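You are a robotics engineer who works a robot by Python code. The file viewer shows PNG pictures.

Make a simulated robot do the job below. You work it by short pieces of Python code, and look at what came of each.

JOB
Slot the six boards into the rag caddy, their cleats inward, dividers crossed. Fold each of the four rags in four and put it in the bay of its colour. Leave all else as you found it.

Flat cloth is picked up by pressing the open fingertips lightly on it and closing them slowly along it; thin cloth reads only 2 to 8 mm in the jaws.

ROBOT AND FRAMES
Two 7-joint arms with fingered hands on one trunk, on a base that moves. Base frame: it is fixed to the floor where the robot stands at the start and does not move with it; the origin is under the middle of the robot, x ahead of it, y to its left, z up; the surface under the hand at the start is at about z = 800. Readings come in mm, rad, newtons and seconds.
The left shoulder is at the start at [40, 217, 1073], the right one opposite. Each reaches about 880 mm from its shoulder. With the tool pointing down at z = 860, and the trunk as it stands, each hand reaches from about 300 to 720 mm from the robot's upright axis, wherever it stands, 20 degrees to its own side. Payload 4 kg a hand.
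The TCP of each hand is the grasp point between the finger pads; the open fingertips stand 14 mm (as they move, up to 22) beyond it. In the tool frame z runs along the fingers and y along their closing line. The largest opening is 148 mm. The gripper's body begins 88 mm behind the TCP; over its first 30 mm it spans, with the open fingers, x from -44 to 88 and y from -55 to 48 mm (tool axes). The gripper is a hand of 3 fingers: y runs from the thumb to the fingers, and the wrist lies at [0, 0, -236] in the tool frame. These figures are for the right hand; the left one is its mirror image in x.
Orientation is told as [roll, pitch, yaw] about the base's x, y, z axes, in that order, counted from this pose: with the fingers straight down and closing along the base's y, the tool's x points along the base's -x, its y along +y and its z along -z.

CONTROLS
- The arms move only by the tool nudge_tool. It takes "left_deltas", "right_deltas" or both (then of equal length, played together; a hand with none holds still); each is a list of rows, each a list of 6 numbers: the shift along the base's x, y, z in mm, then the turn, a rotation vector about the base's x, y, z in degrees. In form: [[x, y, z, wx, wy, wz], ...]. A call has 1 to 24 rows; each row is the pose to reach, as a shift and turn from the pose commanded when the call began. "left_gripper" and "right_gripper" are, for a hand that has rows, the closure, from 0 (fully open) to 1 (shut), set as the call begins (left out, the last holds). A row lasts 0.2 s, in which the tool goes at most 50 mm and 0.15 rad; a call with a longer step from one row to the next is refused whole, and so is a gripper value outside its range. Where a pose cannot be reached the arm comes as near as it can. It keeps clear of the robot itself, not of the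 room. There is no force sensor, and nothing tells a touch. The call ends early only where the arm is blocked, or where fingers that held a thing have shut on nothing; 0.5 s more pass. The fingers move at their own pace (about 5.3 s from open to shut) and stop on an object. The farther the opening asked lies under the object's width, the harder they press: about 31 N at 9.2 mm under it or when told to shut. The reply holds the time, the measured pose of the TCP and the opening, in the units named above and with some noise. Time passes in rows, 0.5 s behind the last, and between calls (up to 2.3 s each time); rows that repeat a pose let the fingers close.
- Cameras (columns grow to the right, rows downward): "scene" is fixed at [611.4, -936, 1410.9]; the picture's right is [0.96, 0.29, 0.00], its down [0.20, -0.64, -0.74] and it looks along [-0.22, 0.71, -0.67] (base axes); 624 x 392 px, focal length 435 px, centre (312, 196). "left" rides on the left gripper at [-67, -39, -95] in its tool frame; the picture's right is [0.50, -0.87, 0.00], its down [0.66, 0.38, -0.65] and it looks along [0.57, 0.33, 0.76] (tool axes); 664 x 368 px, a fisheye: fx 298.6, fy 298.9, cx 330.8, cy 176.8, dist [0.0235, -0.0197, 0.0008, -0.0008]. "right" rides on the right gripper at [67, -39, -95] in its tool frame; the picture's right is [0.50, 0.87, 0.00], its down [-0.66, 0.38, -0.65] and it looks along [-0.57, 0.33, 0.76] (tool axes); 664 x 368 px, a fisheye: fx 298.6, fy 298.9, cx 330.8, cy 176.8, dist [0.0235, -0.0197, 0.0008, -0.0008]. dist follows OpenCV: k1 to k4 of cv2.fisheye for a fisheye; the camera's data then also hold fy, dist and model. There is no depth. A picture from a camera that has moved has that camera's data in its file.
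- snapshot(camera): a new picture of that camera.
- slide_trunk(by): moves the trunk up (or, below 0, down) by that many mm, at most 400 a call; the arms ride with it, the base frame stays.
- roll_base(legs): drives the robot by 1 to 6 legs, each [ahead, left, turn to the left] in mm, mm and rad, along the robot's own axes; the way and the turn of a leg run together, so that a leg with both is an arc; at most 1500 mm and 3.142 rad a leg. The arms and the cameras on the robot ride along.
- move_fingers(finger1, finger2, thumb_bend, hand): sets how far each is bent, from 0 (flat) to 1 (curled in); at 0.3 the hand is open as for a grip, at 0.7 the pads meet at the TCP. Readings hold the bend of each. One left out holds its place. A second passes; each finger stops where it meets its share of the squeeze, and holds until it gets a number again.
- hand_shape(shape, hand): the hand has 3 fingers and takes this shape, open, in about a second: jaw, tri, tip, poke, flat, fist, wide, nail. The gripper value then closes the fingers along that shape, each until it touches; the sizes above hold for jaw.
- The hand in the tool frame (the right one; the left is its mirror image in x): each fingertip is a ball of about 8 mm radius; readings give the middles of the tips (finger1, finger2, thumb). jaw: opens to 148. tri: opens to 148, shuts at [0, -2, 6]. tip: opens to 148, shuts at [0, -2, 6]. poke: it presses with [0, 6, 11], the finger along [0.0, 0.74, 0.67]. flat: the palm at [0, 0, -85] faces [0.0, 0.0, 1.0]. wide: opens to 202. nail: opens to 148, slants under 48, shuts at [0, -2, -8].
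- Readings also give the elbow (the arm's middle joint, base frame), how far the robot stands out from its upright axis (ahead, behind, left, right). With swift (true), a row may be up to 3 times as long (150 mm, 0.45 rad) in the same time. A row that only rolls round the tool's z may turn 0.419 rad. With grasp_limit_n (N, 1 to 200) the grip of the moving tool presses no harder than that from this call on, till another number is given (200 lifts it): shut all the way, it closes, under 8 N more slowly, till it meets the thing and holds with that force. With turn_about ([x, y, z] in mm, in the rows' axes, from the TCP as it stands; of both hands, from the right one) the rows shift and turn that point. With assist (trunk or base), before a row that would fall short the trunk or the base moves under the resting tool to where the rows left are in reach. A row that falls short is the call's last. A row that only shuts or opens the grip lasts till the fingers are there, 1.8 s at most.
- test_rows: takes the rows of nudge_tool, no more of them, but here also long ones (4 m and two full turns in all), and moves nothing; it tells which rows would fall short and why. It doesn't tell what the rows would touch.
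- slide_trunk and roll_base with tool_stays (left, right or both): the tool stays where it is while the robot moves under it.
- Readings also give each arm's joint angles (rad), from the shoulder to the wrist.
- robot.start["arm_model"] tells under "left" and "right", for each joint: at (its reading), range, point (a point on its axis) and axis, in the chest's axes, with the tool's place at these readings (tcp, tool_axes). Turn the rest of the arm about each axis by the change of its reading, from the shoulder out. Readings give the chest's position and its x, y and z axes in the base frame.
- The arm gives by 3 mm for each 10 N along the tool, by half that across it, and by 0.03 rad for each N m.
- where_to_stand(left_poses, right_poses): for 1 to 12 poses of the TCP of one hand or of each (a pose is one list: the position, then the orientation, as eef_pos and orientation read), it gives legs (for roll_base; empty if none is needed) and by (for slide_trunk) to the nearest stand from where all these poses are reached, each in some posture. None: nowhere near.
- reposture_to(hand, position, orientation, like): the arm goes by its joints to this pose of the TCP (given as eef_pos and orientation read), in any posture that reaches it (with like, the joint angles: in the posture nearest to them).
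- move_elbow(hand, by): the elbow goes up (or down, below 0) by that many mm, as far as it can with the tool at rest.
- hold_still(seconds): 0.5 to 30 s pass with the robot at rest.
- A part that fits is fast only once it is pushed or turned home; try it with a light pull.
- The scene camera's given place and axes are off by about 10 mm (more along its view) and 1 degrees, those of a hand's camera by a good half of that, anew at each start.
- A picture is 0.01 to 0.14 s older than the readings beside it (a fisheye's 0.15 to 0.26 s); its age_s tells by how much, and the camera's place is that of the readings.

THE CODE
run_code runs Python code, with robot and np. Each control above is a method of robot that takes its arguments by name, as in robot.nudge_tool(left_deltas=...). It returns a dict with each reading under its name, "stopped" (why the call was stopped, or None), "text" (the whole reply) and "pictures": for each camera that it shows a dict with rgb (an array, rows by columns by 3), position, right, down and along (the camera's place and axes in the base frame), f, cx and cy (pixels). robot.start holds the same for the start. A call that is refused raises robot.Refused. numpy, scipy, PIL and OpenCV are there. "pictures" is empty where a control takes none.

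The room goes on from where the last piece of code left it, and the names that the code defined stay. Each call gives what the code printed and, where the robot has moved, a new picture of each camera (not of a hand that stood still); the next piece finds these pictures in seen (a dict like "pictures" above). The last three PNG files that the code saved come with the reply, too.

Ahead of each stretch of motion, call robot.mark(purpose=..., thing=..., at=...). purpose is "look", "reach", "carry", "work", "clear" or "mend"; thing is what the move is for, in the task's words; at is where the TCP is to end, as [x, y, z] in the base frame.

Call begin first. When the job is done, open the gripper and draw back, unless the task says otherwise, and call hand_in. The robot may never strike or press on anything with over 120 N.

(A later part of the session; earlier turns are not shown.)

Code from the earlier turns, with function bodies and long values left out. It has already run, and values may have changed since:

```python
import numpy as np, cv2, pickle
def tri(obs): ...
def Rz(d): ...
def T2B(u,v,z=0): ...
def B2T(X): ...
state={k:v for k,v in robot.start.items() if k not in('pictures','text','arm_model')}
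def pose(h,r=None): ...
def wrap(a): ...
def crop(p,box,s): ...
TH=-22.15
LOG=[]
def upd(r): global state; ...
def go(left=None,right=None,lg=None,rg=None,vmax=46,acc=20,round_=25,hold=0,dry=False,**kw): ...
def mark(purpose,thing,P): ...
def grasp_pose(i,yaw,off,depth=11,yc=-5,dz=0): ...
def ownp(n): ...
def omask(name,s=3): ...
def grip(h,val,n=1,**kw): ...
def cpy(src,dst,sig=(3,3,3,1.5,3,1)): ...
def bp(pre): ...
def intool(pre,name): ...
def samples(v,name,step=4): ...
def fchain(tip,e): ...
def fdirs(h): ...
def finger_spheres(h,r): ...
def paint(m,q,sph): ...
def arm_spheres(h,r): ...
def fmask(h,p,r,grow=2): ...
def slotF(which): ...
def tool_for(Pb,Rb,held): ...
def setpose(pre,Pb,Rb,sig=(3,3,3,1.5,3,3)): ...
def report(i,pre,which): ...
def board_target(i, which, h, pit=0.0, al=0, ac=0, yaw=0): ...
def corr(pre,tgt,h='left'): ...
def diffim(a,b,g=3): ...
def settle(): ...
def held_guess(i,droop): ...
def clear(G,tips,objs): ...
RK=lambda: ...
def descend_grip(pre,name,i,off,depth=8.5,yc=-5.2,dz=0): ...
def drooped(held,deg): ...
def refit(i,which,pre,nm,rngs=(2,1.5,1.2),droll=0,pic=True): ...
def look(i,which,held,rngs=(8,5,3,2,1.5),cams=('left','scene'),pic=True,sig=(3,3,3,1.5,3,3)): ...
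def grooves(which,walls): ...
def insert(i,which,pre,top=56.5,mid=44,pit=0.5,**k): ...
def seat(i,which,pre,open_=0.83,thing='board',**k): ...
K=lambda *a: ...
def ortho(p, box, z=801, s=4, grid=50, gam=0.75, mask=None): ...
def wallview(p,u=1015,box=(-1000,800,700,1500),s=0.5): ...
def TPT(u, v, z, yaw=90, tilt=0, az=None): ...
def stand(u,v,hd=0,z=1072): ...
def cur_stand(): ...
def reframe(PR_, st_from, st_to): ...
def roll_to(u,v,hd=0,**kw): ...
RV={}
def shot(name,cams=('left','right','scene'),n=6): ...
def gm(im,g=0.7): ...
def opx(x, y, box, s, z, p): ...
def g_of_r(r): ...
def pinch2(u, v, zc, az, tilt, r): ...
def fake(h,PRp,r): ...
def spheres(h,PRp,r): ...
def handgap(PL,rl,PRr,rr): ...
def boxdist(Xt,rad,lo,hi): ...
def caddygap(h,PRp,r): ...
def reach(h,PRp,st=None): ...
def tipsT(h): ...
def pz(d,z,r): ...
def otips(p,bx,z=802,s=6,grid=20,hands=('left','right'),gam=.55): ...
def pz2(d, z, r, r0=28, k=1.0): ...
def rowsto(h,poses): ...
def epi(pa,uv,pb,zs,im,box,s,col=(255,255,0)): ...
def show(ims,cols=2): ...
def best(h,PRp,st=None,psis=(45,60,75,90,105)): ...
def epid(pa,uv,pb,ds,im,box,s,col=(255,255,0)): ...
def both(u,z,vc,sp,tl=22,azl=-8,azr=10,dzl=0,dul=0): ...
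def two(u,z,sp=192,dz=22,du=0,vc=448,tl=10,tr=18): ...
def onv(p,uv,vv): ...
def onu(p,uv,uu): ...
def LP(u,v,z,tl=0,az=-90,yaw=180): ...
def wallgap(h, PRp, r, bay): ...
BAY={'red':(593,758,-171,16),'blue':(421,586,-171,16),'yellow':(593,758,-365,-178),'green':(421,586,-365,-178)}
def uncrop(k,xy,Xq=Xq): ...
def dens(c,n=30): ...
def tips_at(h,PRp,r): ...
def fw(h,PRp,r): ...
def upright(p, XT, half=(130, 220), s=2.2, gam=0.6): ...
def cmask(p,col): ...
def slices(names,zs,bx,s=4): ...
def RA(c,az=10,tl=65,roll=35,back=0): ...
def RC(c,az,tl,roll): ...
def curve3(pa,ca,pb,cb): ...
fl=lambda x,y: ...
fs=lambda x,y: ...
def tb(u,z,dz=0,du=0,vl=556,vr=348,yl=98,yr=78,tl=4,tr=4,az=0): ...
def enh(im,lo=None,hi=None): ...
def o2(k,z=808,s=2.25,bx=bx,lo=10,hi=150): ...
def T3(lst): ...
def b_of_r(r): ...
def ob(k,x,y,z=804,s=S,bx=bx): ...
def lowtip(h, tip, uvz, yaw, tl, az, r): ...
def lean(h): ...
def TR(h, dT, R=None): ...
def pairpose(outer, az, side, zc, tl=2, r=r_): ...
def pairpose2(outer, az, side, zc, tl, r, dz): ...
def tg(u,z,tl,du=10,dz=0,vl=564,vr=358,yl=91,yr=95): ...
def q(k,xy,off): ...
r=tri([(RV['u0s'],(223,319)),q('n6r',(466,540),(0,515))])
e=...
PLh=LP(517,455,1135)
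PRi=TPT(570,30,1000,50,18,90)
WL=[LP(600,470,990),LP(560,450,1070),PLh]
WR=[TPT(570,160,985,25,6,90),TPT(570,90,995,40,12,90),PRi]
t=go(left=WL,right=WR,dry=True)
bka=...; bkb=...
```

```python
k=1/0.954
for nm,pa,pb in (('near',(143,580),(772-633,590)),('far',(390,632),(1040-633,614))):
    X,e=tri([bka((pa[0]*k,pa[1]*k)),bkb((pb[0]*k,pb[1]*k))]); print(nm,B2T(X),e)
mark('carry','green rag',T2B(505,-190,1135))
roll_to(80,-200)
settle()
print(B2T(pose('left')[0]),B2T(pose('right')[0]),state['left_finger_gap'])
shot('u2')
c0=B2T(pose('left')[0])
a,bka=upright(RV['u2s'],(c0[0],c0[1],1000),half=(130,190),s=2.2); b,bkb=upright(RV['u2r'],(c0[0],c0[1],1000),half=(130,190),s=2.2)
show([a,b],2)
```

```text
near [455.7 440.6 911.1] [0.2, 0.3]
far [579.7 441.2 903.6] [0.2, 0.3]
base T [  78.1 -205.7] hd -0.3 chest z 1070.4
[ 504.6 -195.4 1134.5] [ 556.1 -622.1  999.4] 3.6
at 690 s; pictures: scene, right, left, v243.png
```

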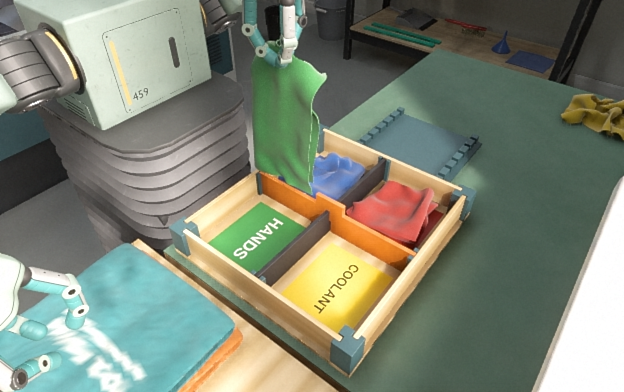

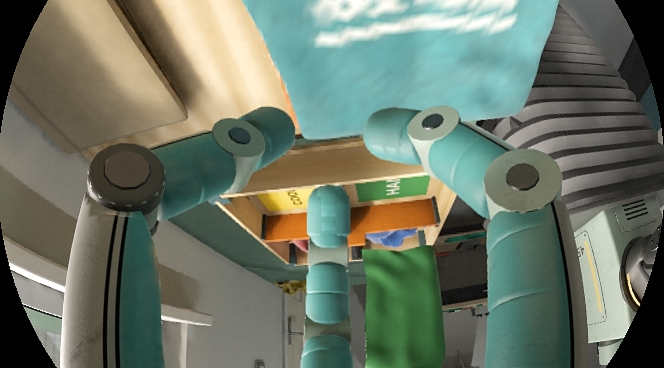

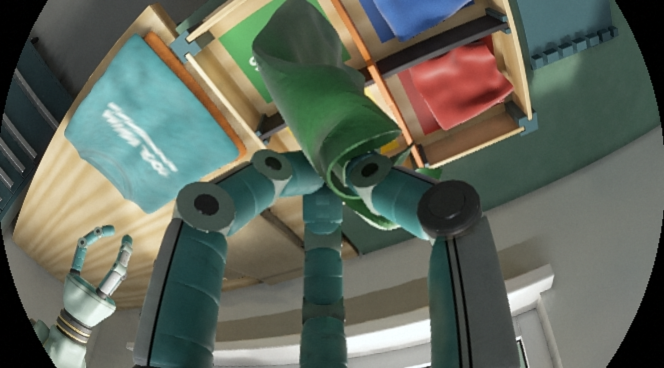

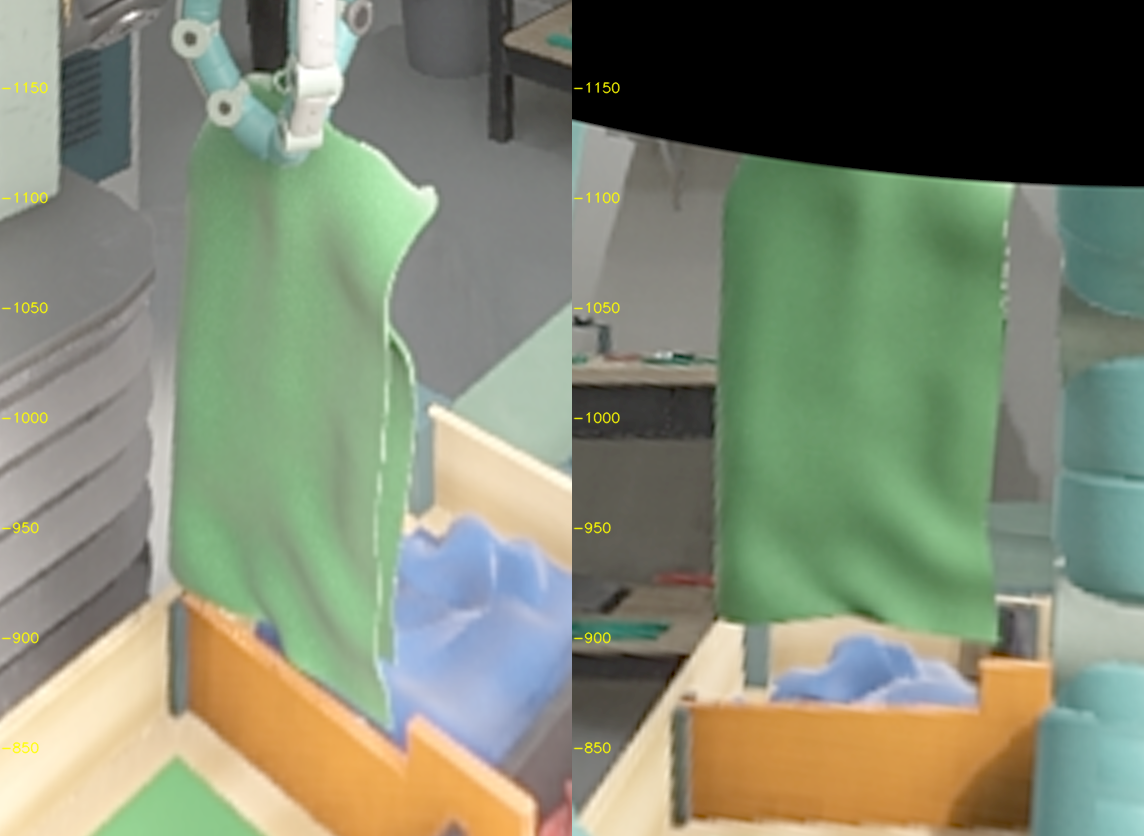

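```python
u=503
WL=[LP(u,-197,1078),LP(u,-203,1040),LP(u,-240,1010),LP(u,-338,914)]
print([wallgap('left',w,8,BAY['green']) for w in WL[-1:]], handgap(WL[-1],8,pose('right'),24))
t=go(left=WL,dry=True)
if 'every row' in t:
    mark('work','green rag',WL[-1][0])
    go(left=WL,vmax=24,acc=8,round_=15,hold=2)
    print(state['left_fingertips'], state['left_finger_gap'])
    shot('u3')
    show([crop(RV['u3s'],(160,120,360,320),4),enh(crop(RV['u3l'],(120,0,560,330),2.2),10,230)],2)
```

```text
[[np.float64(77.7), np.float64(78.4), np.float64(43.2), np.float64(137.3)]] 199.34949483187114
8 rows; every row is in reach
left fingertips at the last pose, as now bent (base frame): [[330.0, -506.0, 910.0], [341.0, -511.0, 910.0], [342.0, -493.0, 907.0]]
left rows 16 T [ 502.7 -338.2  913.7] err [-0.3 -0.1 -0.3] [-0.21, 0.09, -0.17] gap 3.8 q [1.85, -0.1, -1.66, 1.47, -1.84, 1.78, 2.57]
[[-6.4, 5.7, 3.9], [5.6, 5.9, 4.0], [0.7, -10.8, 7.4]] 3.8
scaled 0.981
at 697 s; pictures: scene, left, v244.png
```

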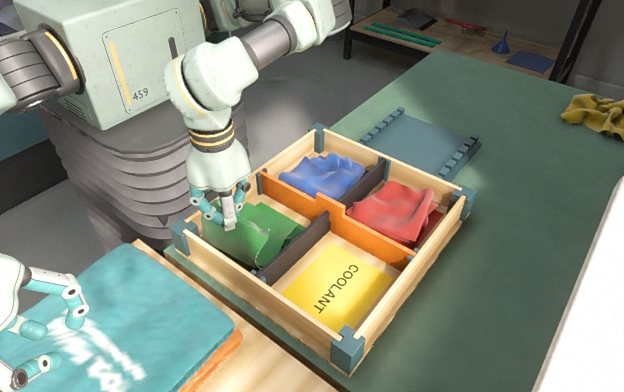

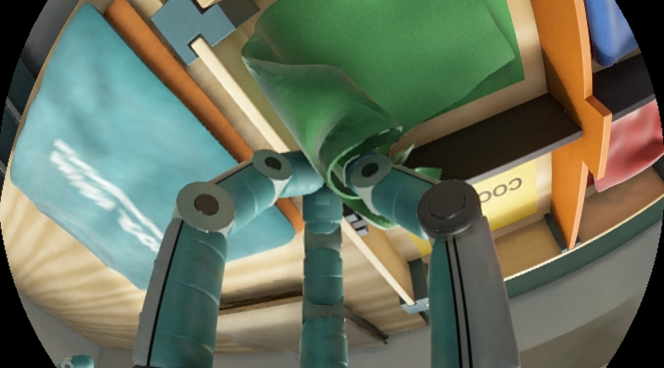

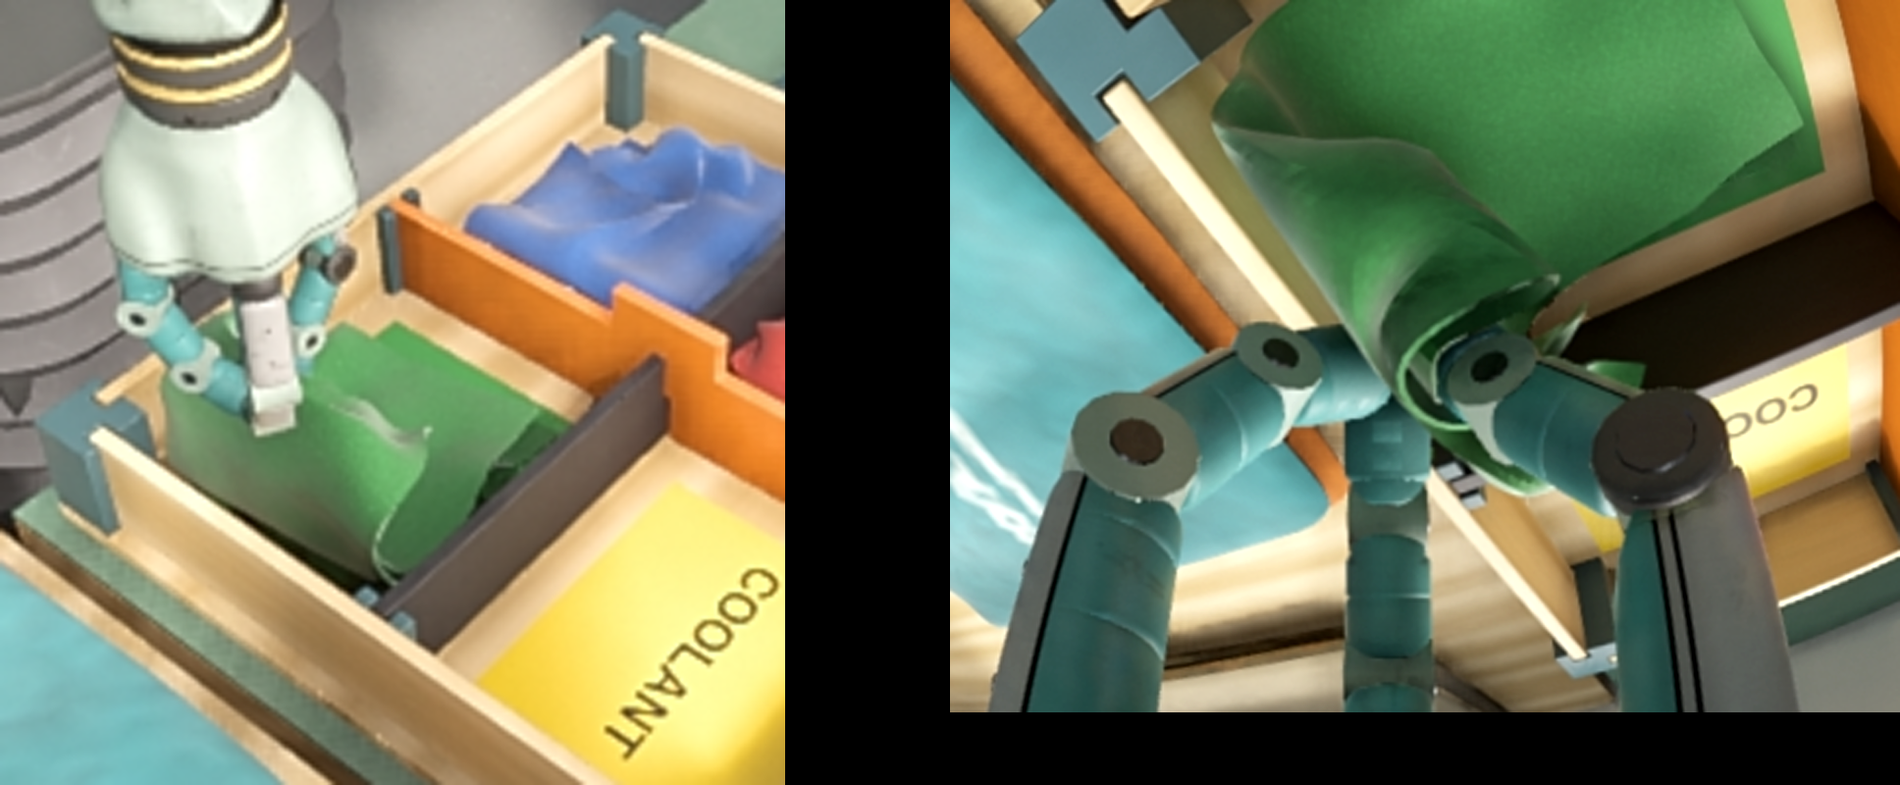

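```python
bxg=(400,610,-390,-160)
a=ortho(RV['u3l'],bxg,z=811,s=4,grid=20,gam=.8); b=ortho(RV['u3s'],bxg,z=811,s=4,grid=20,gam=.8)
show([a,b],2)
```

```text
at 697 s; pictures: v245.png
```

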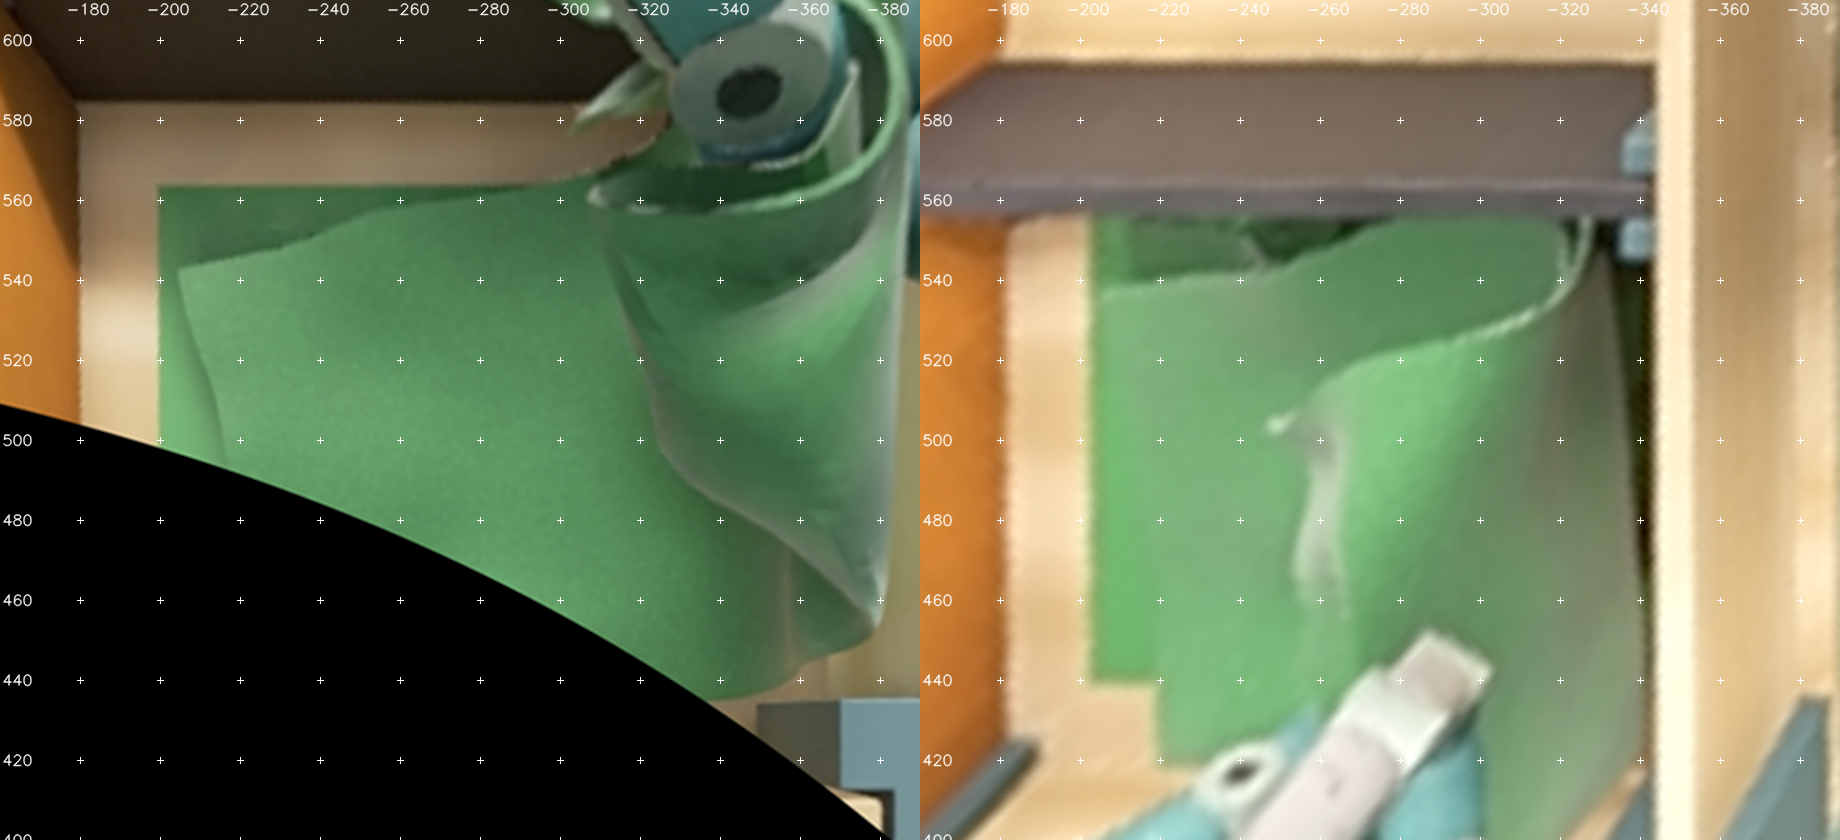

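```python
def handlegap(h,PRp,r):
    a,ra=spheres(h,PRp,r); return round(boxdist(a@Rz(TH),ra,(559,-178,790),(619,-171,884)),1)
WL=[LP(500,-314,901,2,-90,182),LP(497,-283,875,6,-90,185),LP(494,-265,853,9,-88,187),LP(493,-254,838,10,-85,187)]
for w in WL: print(np.array(wallgap('left',w,8,BAY['green'])),handlegap('left',w,8))
print(np.array(wallgap('left',WL[-1],22,BAY['green'])))
t=go(left=WL,dry=True)
if 'every row' in t:
    mark('work','green rag',WL[-1][0])
    go(left=WL,vmax=18,acc=8,round_=12,hold=2)
    print(state['left_fingertips'], state['left_finger_gap'])
    shot('u4')
    a=ortho(RV['u4l'],bxg,z=816,s=4,grid=20,gam=.8); b=ortho(RV['u4s'],bxg,z=816,s=4,grid=20,gam=.8)
    show([a,b,crop(RV['u4s'],(180,140,360,300),4.5),enh(crop(RV['u4l'],(120,0,560,330),2.0),10,230)],2)
```

```text
[ 67.1  71.7  48.8 108.5] 111.2
[50.9 60.6 63.3 64. ] 79.5
[40.3 50.7 76.3 33.3] 67.9
[30.1 45.1 82.6 15.5] 62.7
[27.5 41.1 80.1 10.2]
4 rows; every row is in reach
left fingertips at the last pose, as now bent (base frame): [[353.0, -426.0, 835.0], [365.0, -429.0, 835.0], [363.0, -412.0, 829.0]]
left rows 10 T [ 492.5 -254.   837.8] err [-0.5  0.2 -0.2] [0.37, -0.04, 0.3] gap 3.8 q [1.64, 0.23, -1.65, 1.9, -2.03, 1.57, 2.91]
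[[-6.4, 5.7, 3.9], [5.6, 5.9, 4.0], [0.7, -10.8, 7.4]] 3.8
at 702 s; pictures: scene, left, v246.png
```

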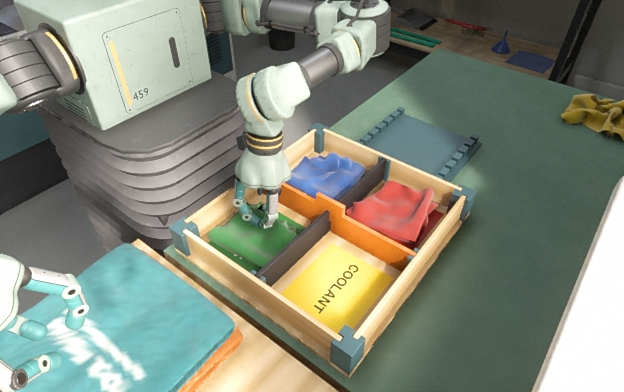

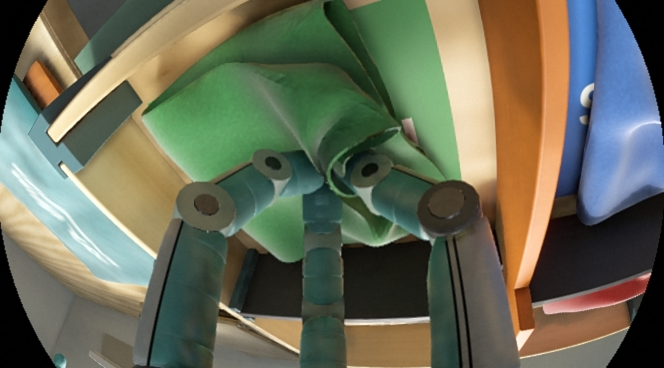

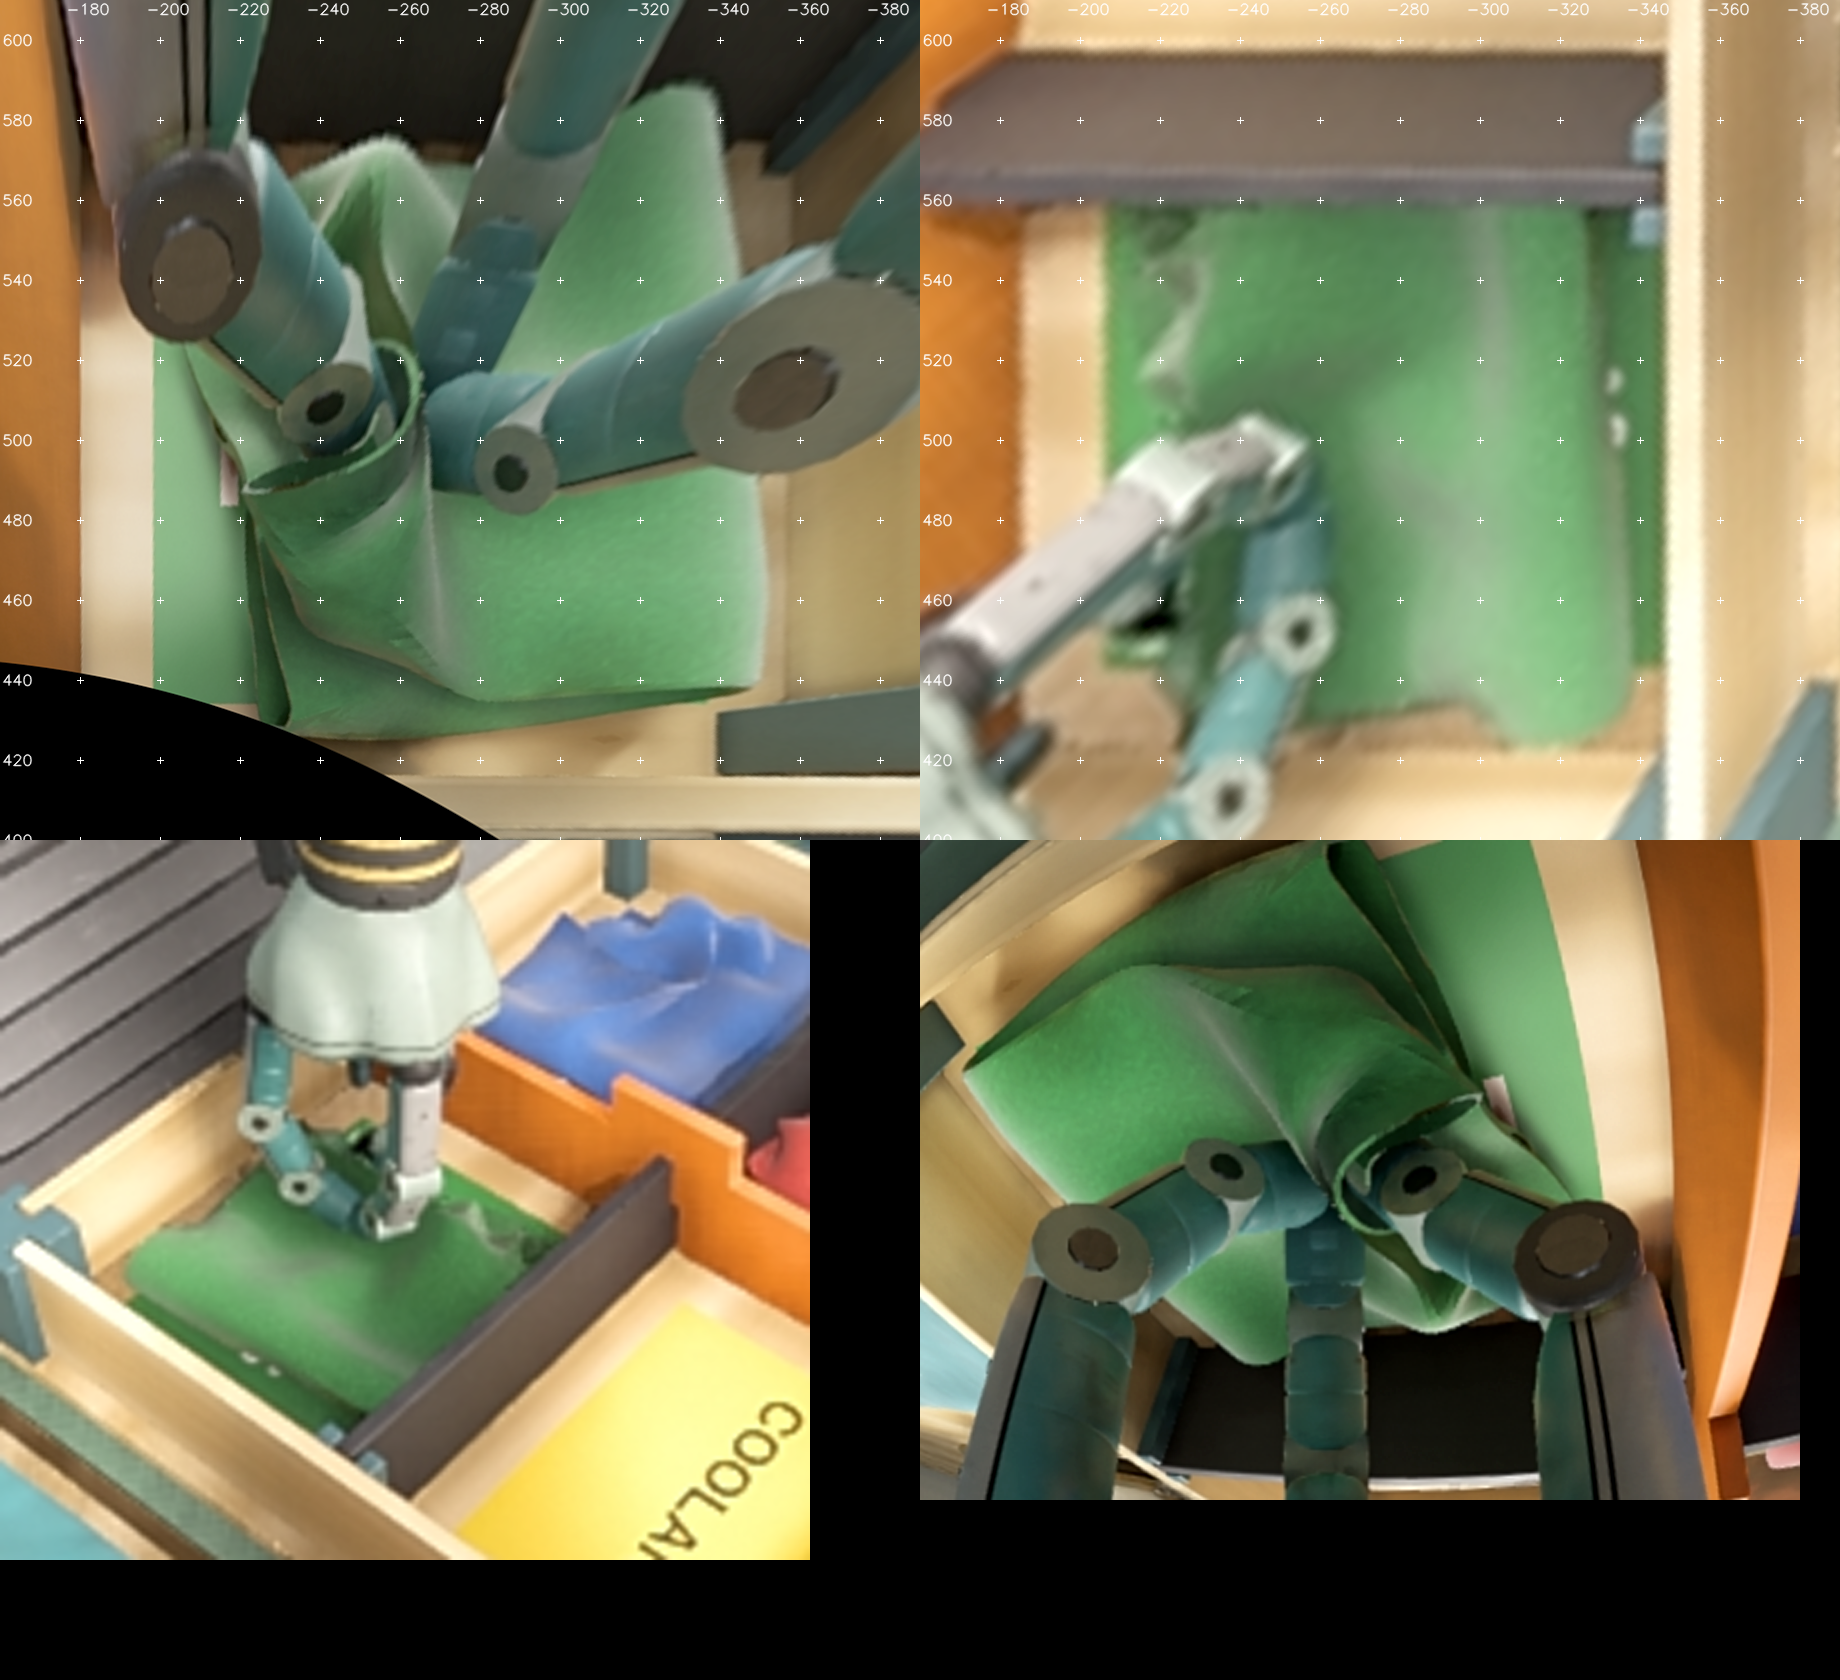

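```python
WL=[LP(491,-240,838,2,-85,186),LP(490,-226,846,6,90,184),LP(490,-212,880,6,90,180),LP(495,-200,975,0,90,160)]
for w in WL: print(np.array(wallgap('left',w,22,BAY['green'])),handlegap('left',w,22))
t=go(left=WL,dry=True)
if 'every row' in t:
    mark('clear','green rag',WL[-1][0])
    grip('left',0.81)
    shot('u5',('left',))
    go(left=WL,vmax=30,acc=8,round_=10,hold=2)
    shot('u6')
    a=ortho(RV['u6l'],bxg,z=816,s=4,grid=20,gam=.8); b=ortho(RV['u6s'],bxg,z=816,s=4,grid=20,gam=.8)
    show([a,b,crop(RV['u6s'],(180,140,360,300),4.5),enh(crop(RV['u5l'],(120,0,560,330),2.0),10,230)],2)
```

```text
[24.1 41.7 87.4  8.3] 62.1
[25.  45.1 97.4  3.1] 61.4
[ 37.9  60.9 125.   10.1] 55.1
[110.9 123.4 174.3  98.8] 93.8
7 rows; every row is in reach
left fingertips at the last pose, as now bent (base frame): [[375.0, -373.0, 971.0], [384.0, -381.0, 971.0], [391.0, -364.0, 968.0]]
gap 24.2 [[-14.2, 8.3, 5.3], [13.7, 9.8, 4.4], [0.2, -19.0, 4.8]] [ 492.5 -254.   837.9]
left rows 14 T [ 495.2 -199.8  975. ] err [0.2 0.1 0. ] [-0.09, 0.24, -0.17] gap 28.6 q [1.99, 0.27, -1.64, 1.81, -1.74, 1.83, 2.16]
at 706 s; pictures: scene, left, v247.png
```

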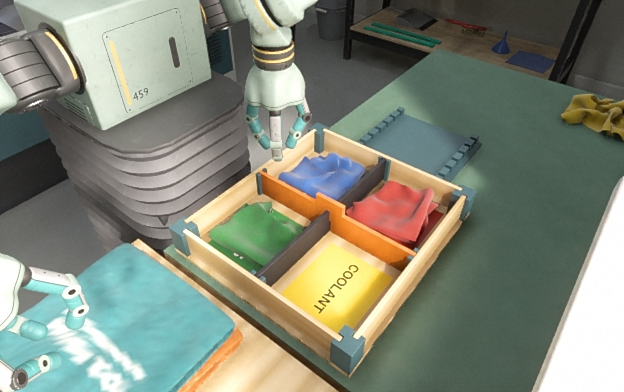

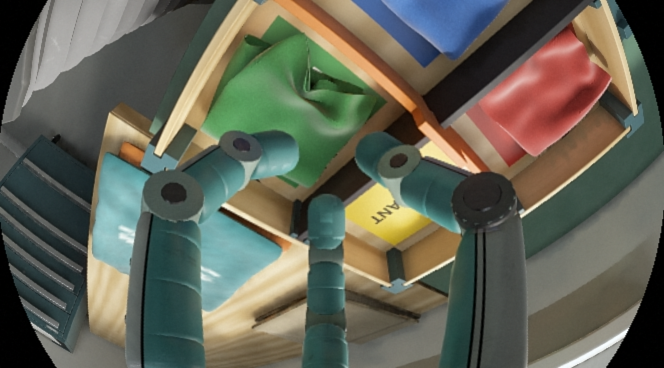

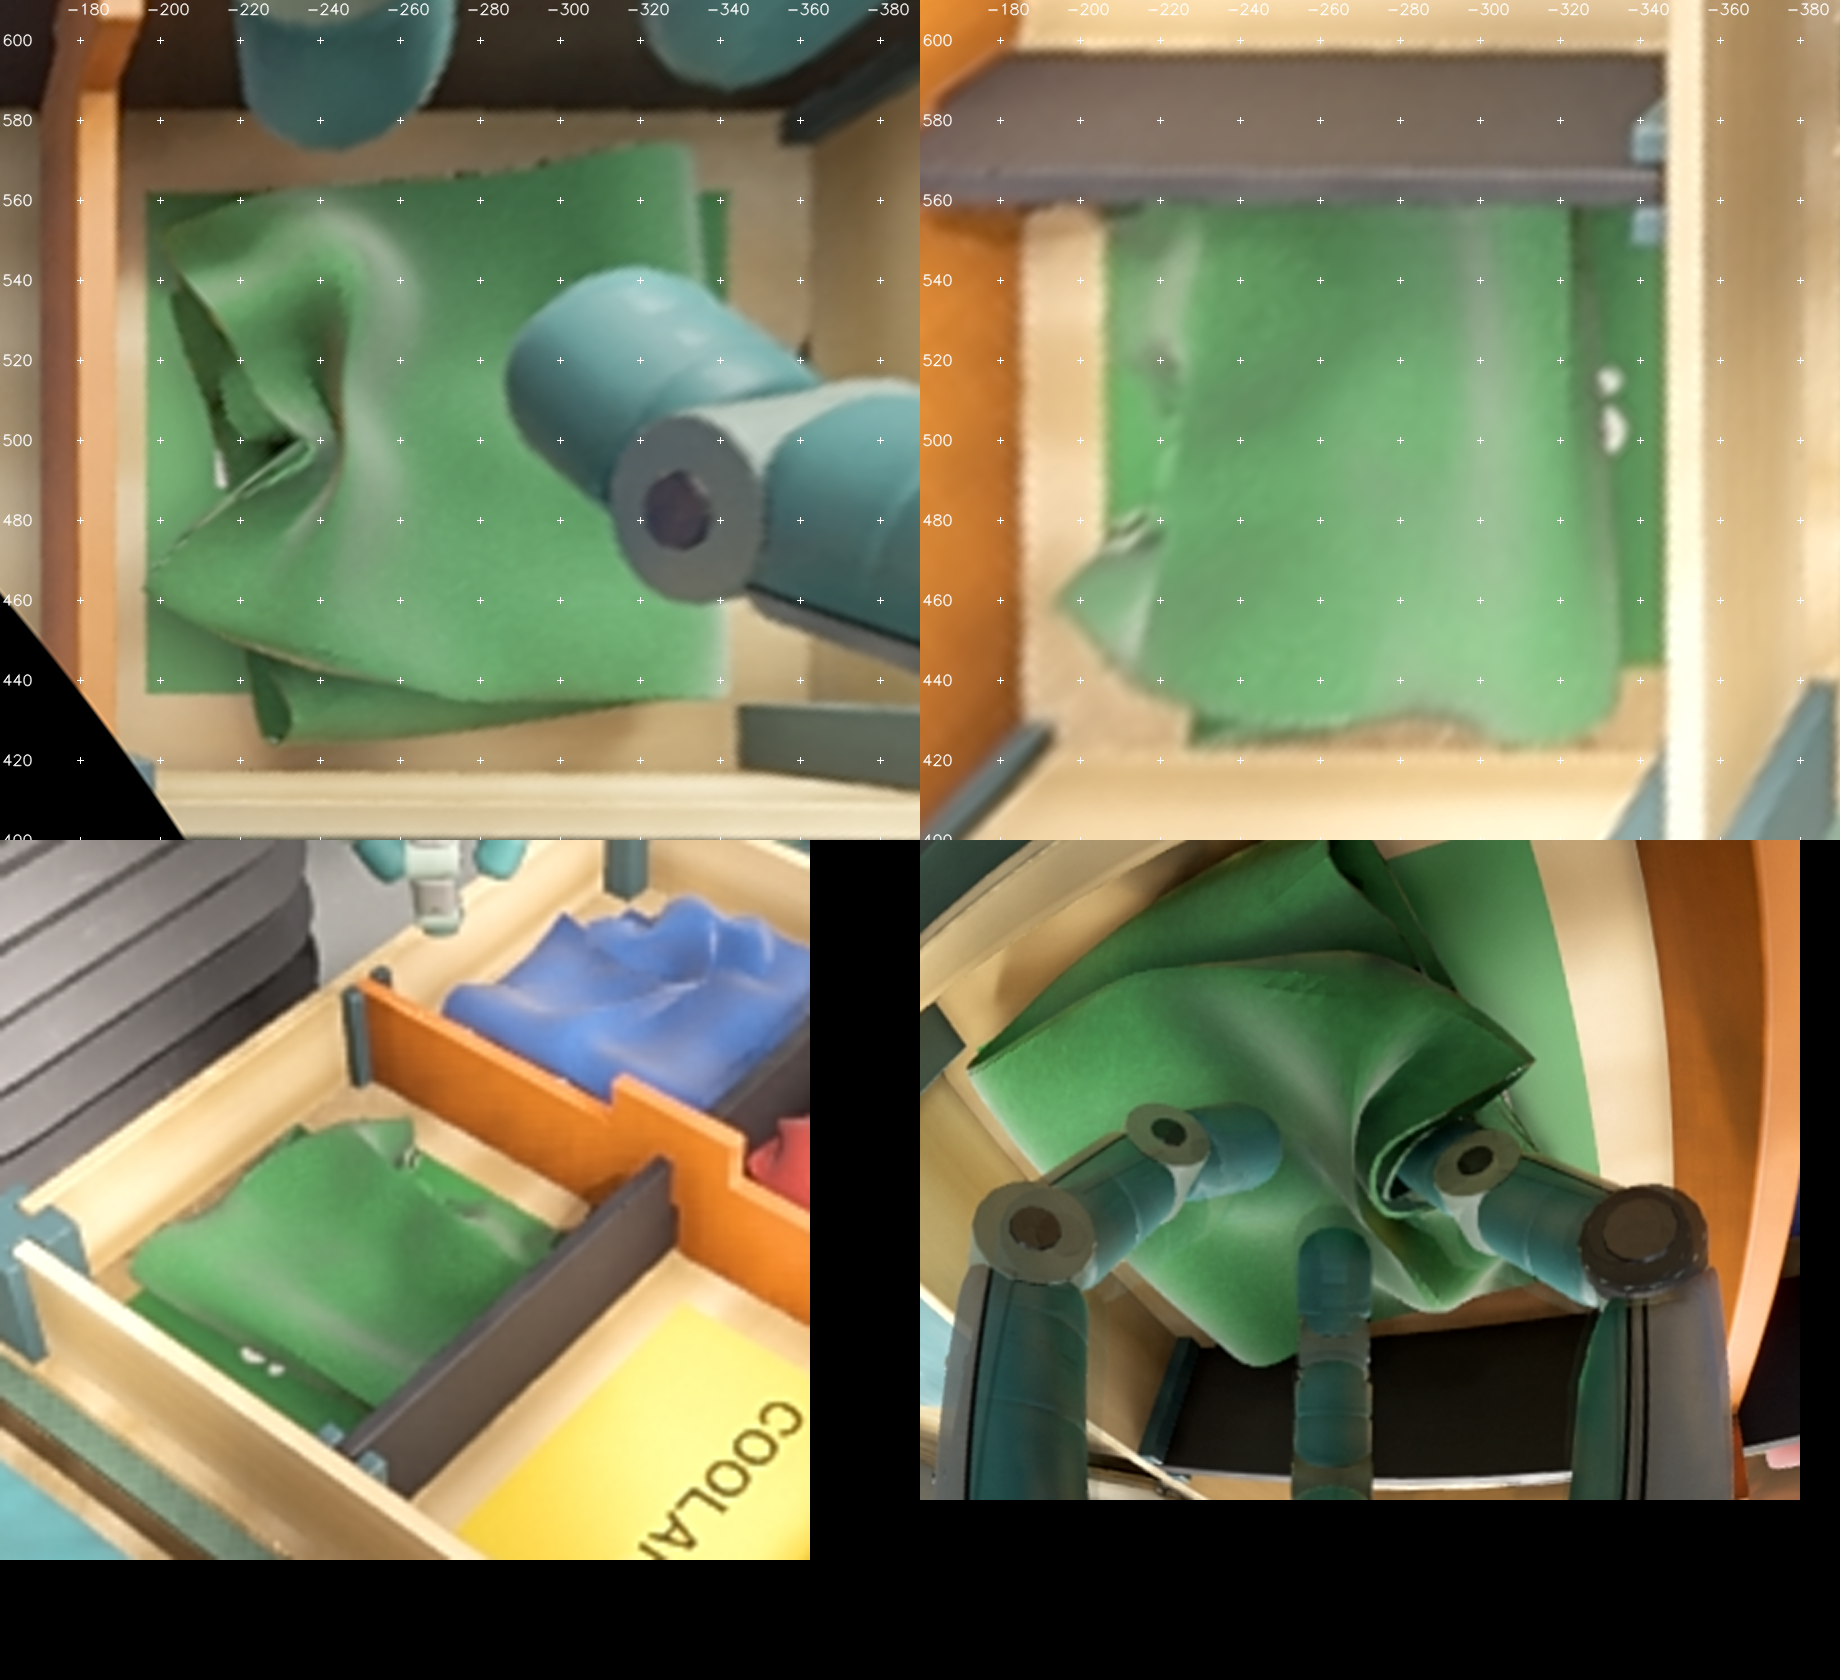

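```python
bxy=(780,1020,460,740)
ims=[o2(k,z=812,s=2.25,bx=bxy,lo=10,hi=200) for k in ('o9l','p1l','q3l','r1r','s2l','o7s','u1l','t5l','t4r')]
show(ims,3)
```

```text
at 706 s; pictures: v248.png
```

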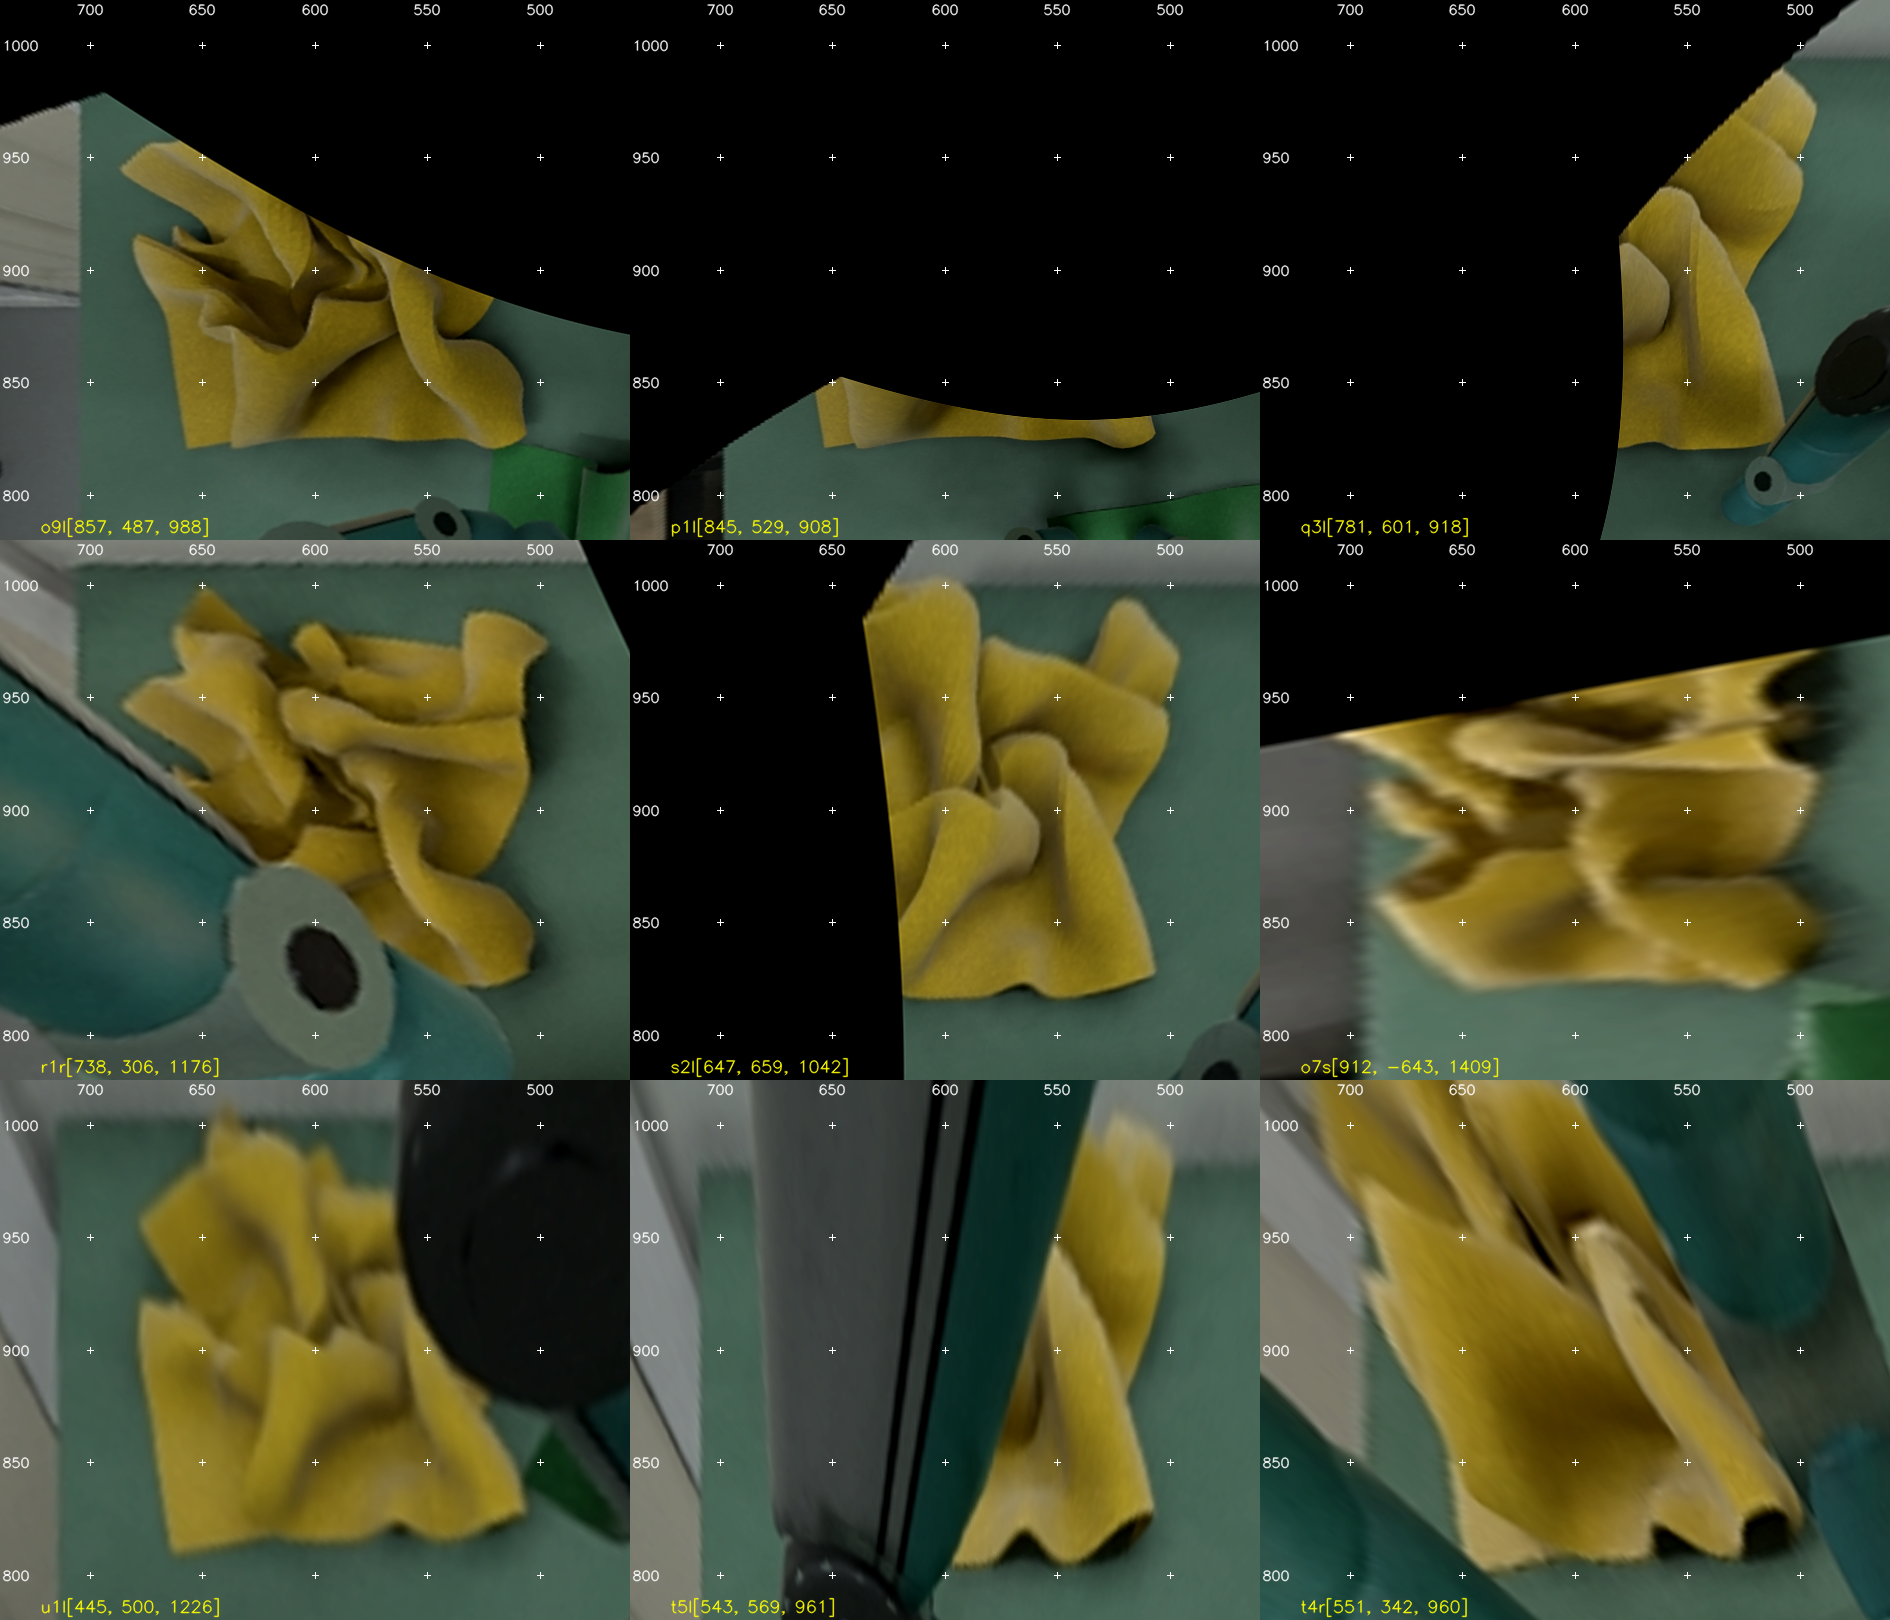

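```python
def roll_path(pts,**kw):
    x0,y0,h0,_=cur_stand(); legs=[]
    for u,v,hd in pts:
        b=T2B(u,v,0); th=wrap(np.radians(TH+hd-h0)); d=(np.array([b[0]-x0,b[1]-y0,0])@Rz(h0))[:2]
        if abs(th)>1e-3:
            M=np.array([[np.sin(th),-(1-np.cos(th))],[1-np.cos(th),np.sin(th)]])/th; d=np.linalg.solve(M,d)
        legs.append([float(d[0]),float(d[1]),float(th)]); x0,y0,h0=b[0],b[1],TH+hd
    r=upd(robot.roll_base(legs=legs,**kw)); s=cur_stand()
    print('base T',B2T([s[0],s[1],0])[:2],'hd',round(s[2]-TH,1),'chest z',s[3],r.get('stopped')); return r
mark('reach','yellow rag',T2B(825,515,830))
roll_path([(78,400,0),(86,600,12)])
settle()
print(B2T(pose('left')[0]),B2T(pose('right')[0]))
shot('u7')
show([gm(RV['u7l']['rgb'],.7),gm(RV['u7r']['rgb'],.7)],2)
```

```text
base T [ 85.3 594.3] hd 12.1 chest z 1070.4 None
[491.4 690.  975.4] [641.9 290.9 999.5]
at 712 s; pictures: scene, right, left, v249.png
```

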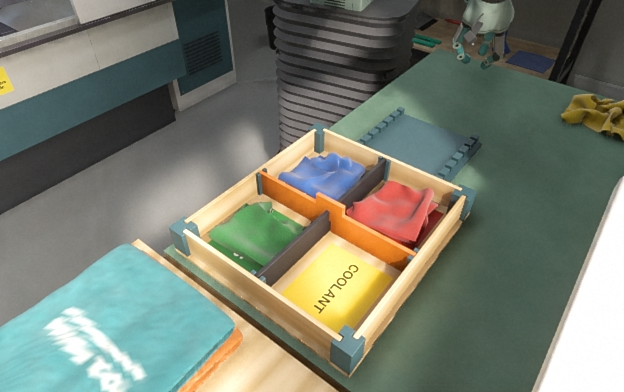

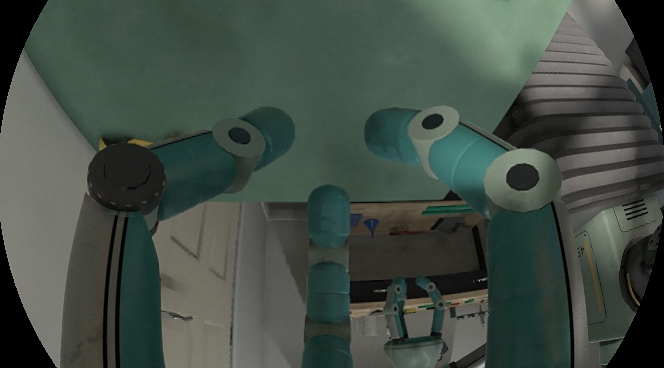

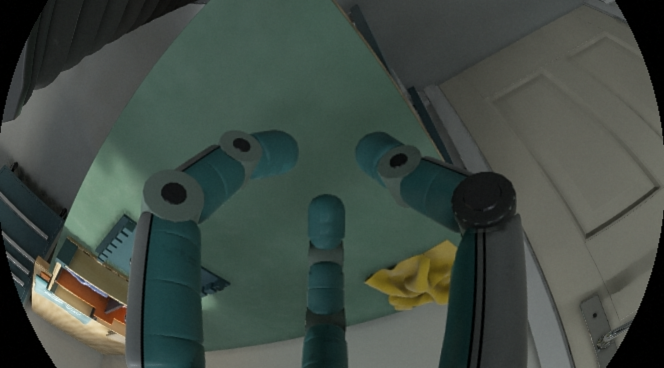

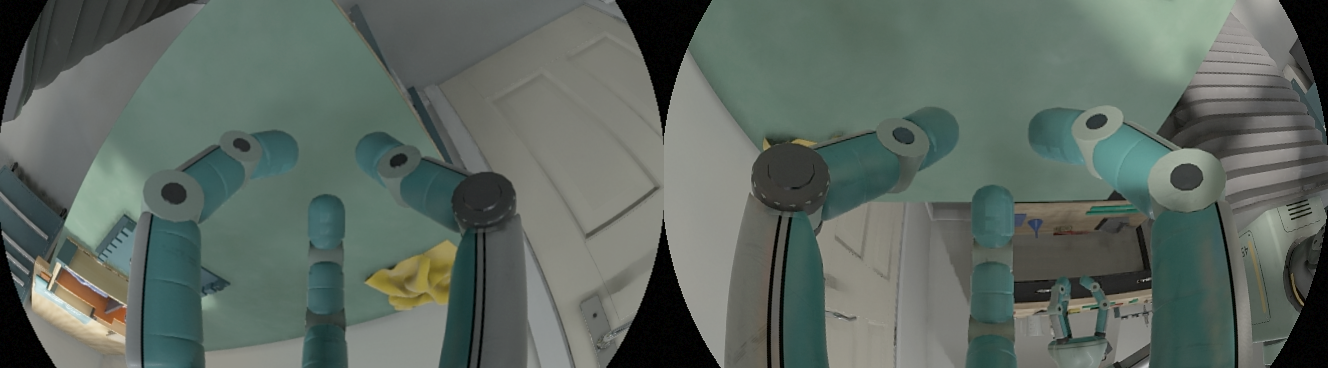

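```python
PRh=TPT(788,478,882,10,28,35); PLh=TPT(715,690,950,150,30,-15)
print(reach('right',PRh),reach('left',PLh),handgap(PLh,34,PRh,34))
WR=[TPT(730,400,950,35,24,60),PRh]; WL=[TPT(620,690,965,160,16,-15),PLh]
t=go(left=WL,right=WR,dry=True)
if 'every row' in t:
    mark('reach','yellow rag',PRh[0])
    go(left=WL,right=WR,lg=g_of_r(34),rg=g_of_r(34),hold=2)
    shot('u8')
    show([cv2.resize(enh(RV['u8r']['rgb'][:260,150:520],10,190),None,fx=2.5,fy=2.5,interpolation=cv2.INTER_CUBIC),cv2.resize(enh(RV['u8l']['rgb'][:260,150:520],10,190),None,fx=2.5,fy=2.5,interpolation=cv2.INTER_CUBIC)],2)
```

```text
527.836474508305 537.3424468274137 146.9943358727226
9 rows; every row is in reach
left fingertips at the last pose, as now bent (base frame): [[906.0, 374.0, 934.0], [926.0, 347.0, 953.0], [942.0, 381.0, 948.0]]
right fingertips at the last pose, as now bent (base frame): [[897.0, 162.0, 871.0], [932.0, 152.0, 888.0], [909.0, 124.0, 872.0]]
left rows 11 T [715.2 690.1 949.6] err [ 0.2  0.  -0.4] [0.19, 0.03, -0.13] gap 51.4 q [1.83, 0.2, -1.7, 1.4, -2.06, 1.36, 1.72]
right rows 11 T [788.  478.  881.8] err [ 0.  -0.  -0.2] [0.01, 0.26, 0.18] gap 51.1 q [1.7, 0.78, -1.72, 1.45, -1.96, 1.24, 1.96]
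at 715 s; pictures: scene, right, left, v250.png
```

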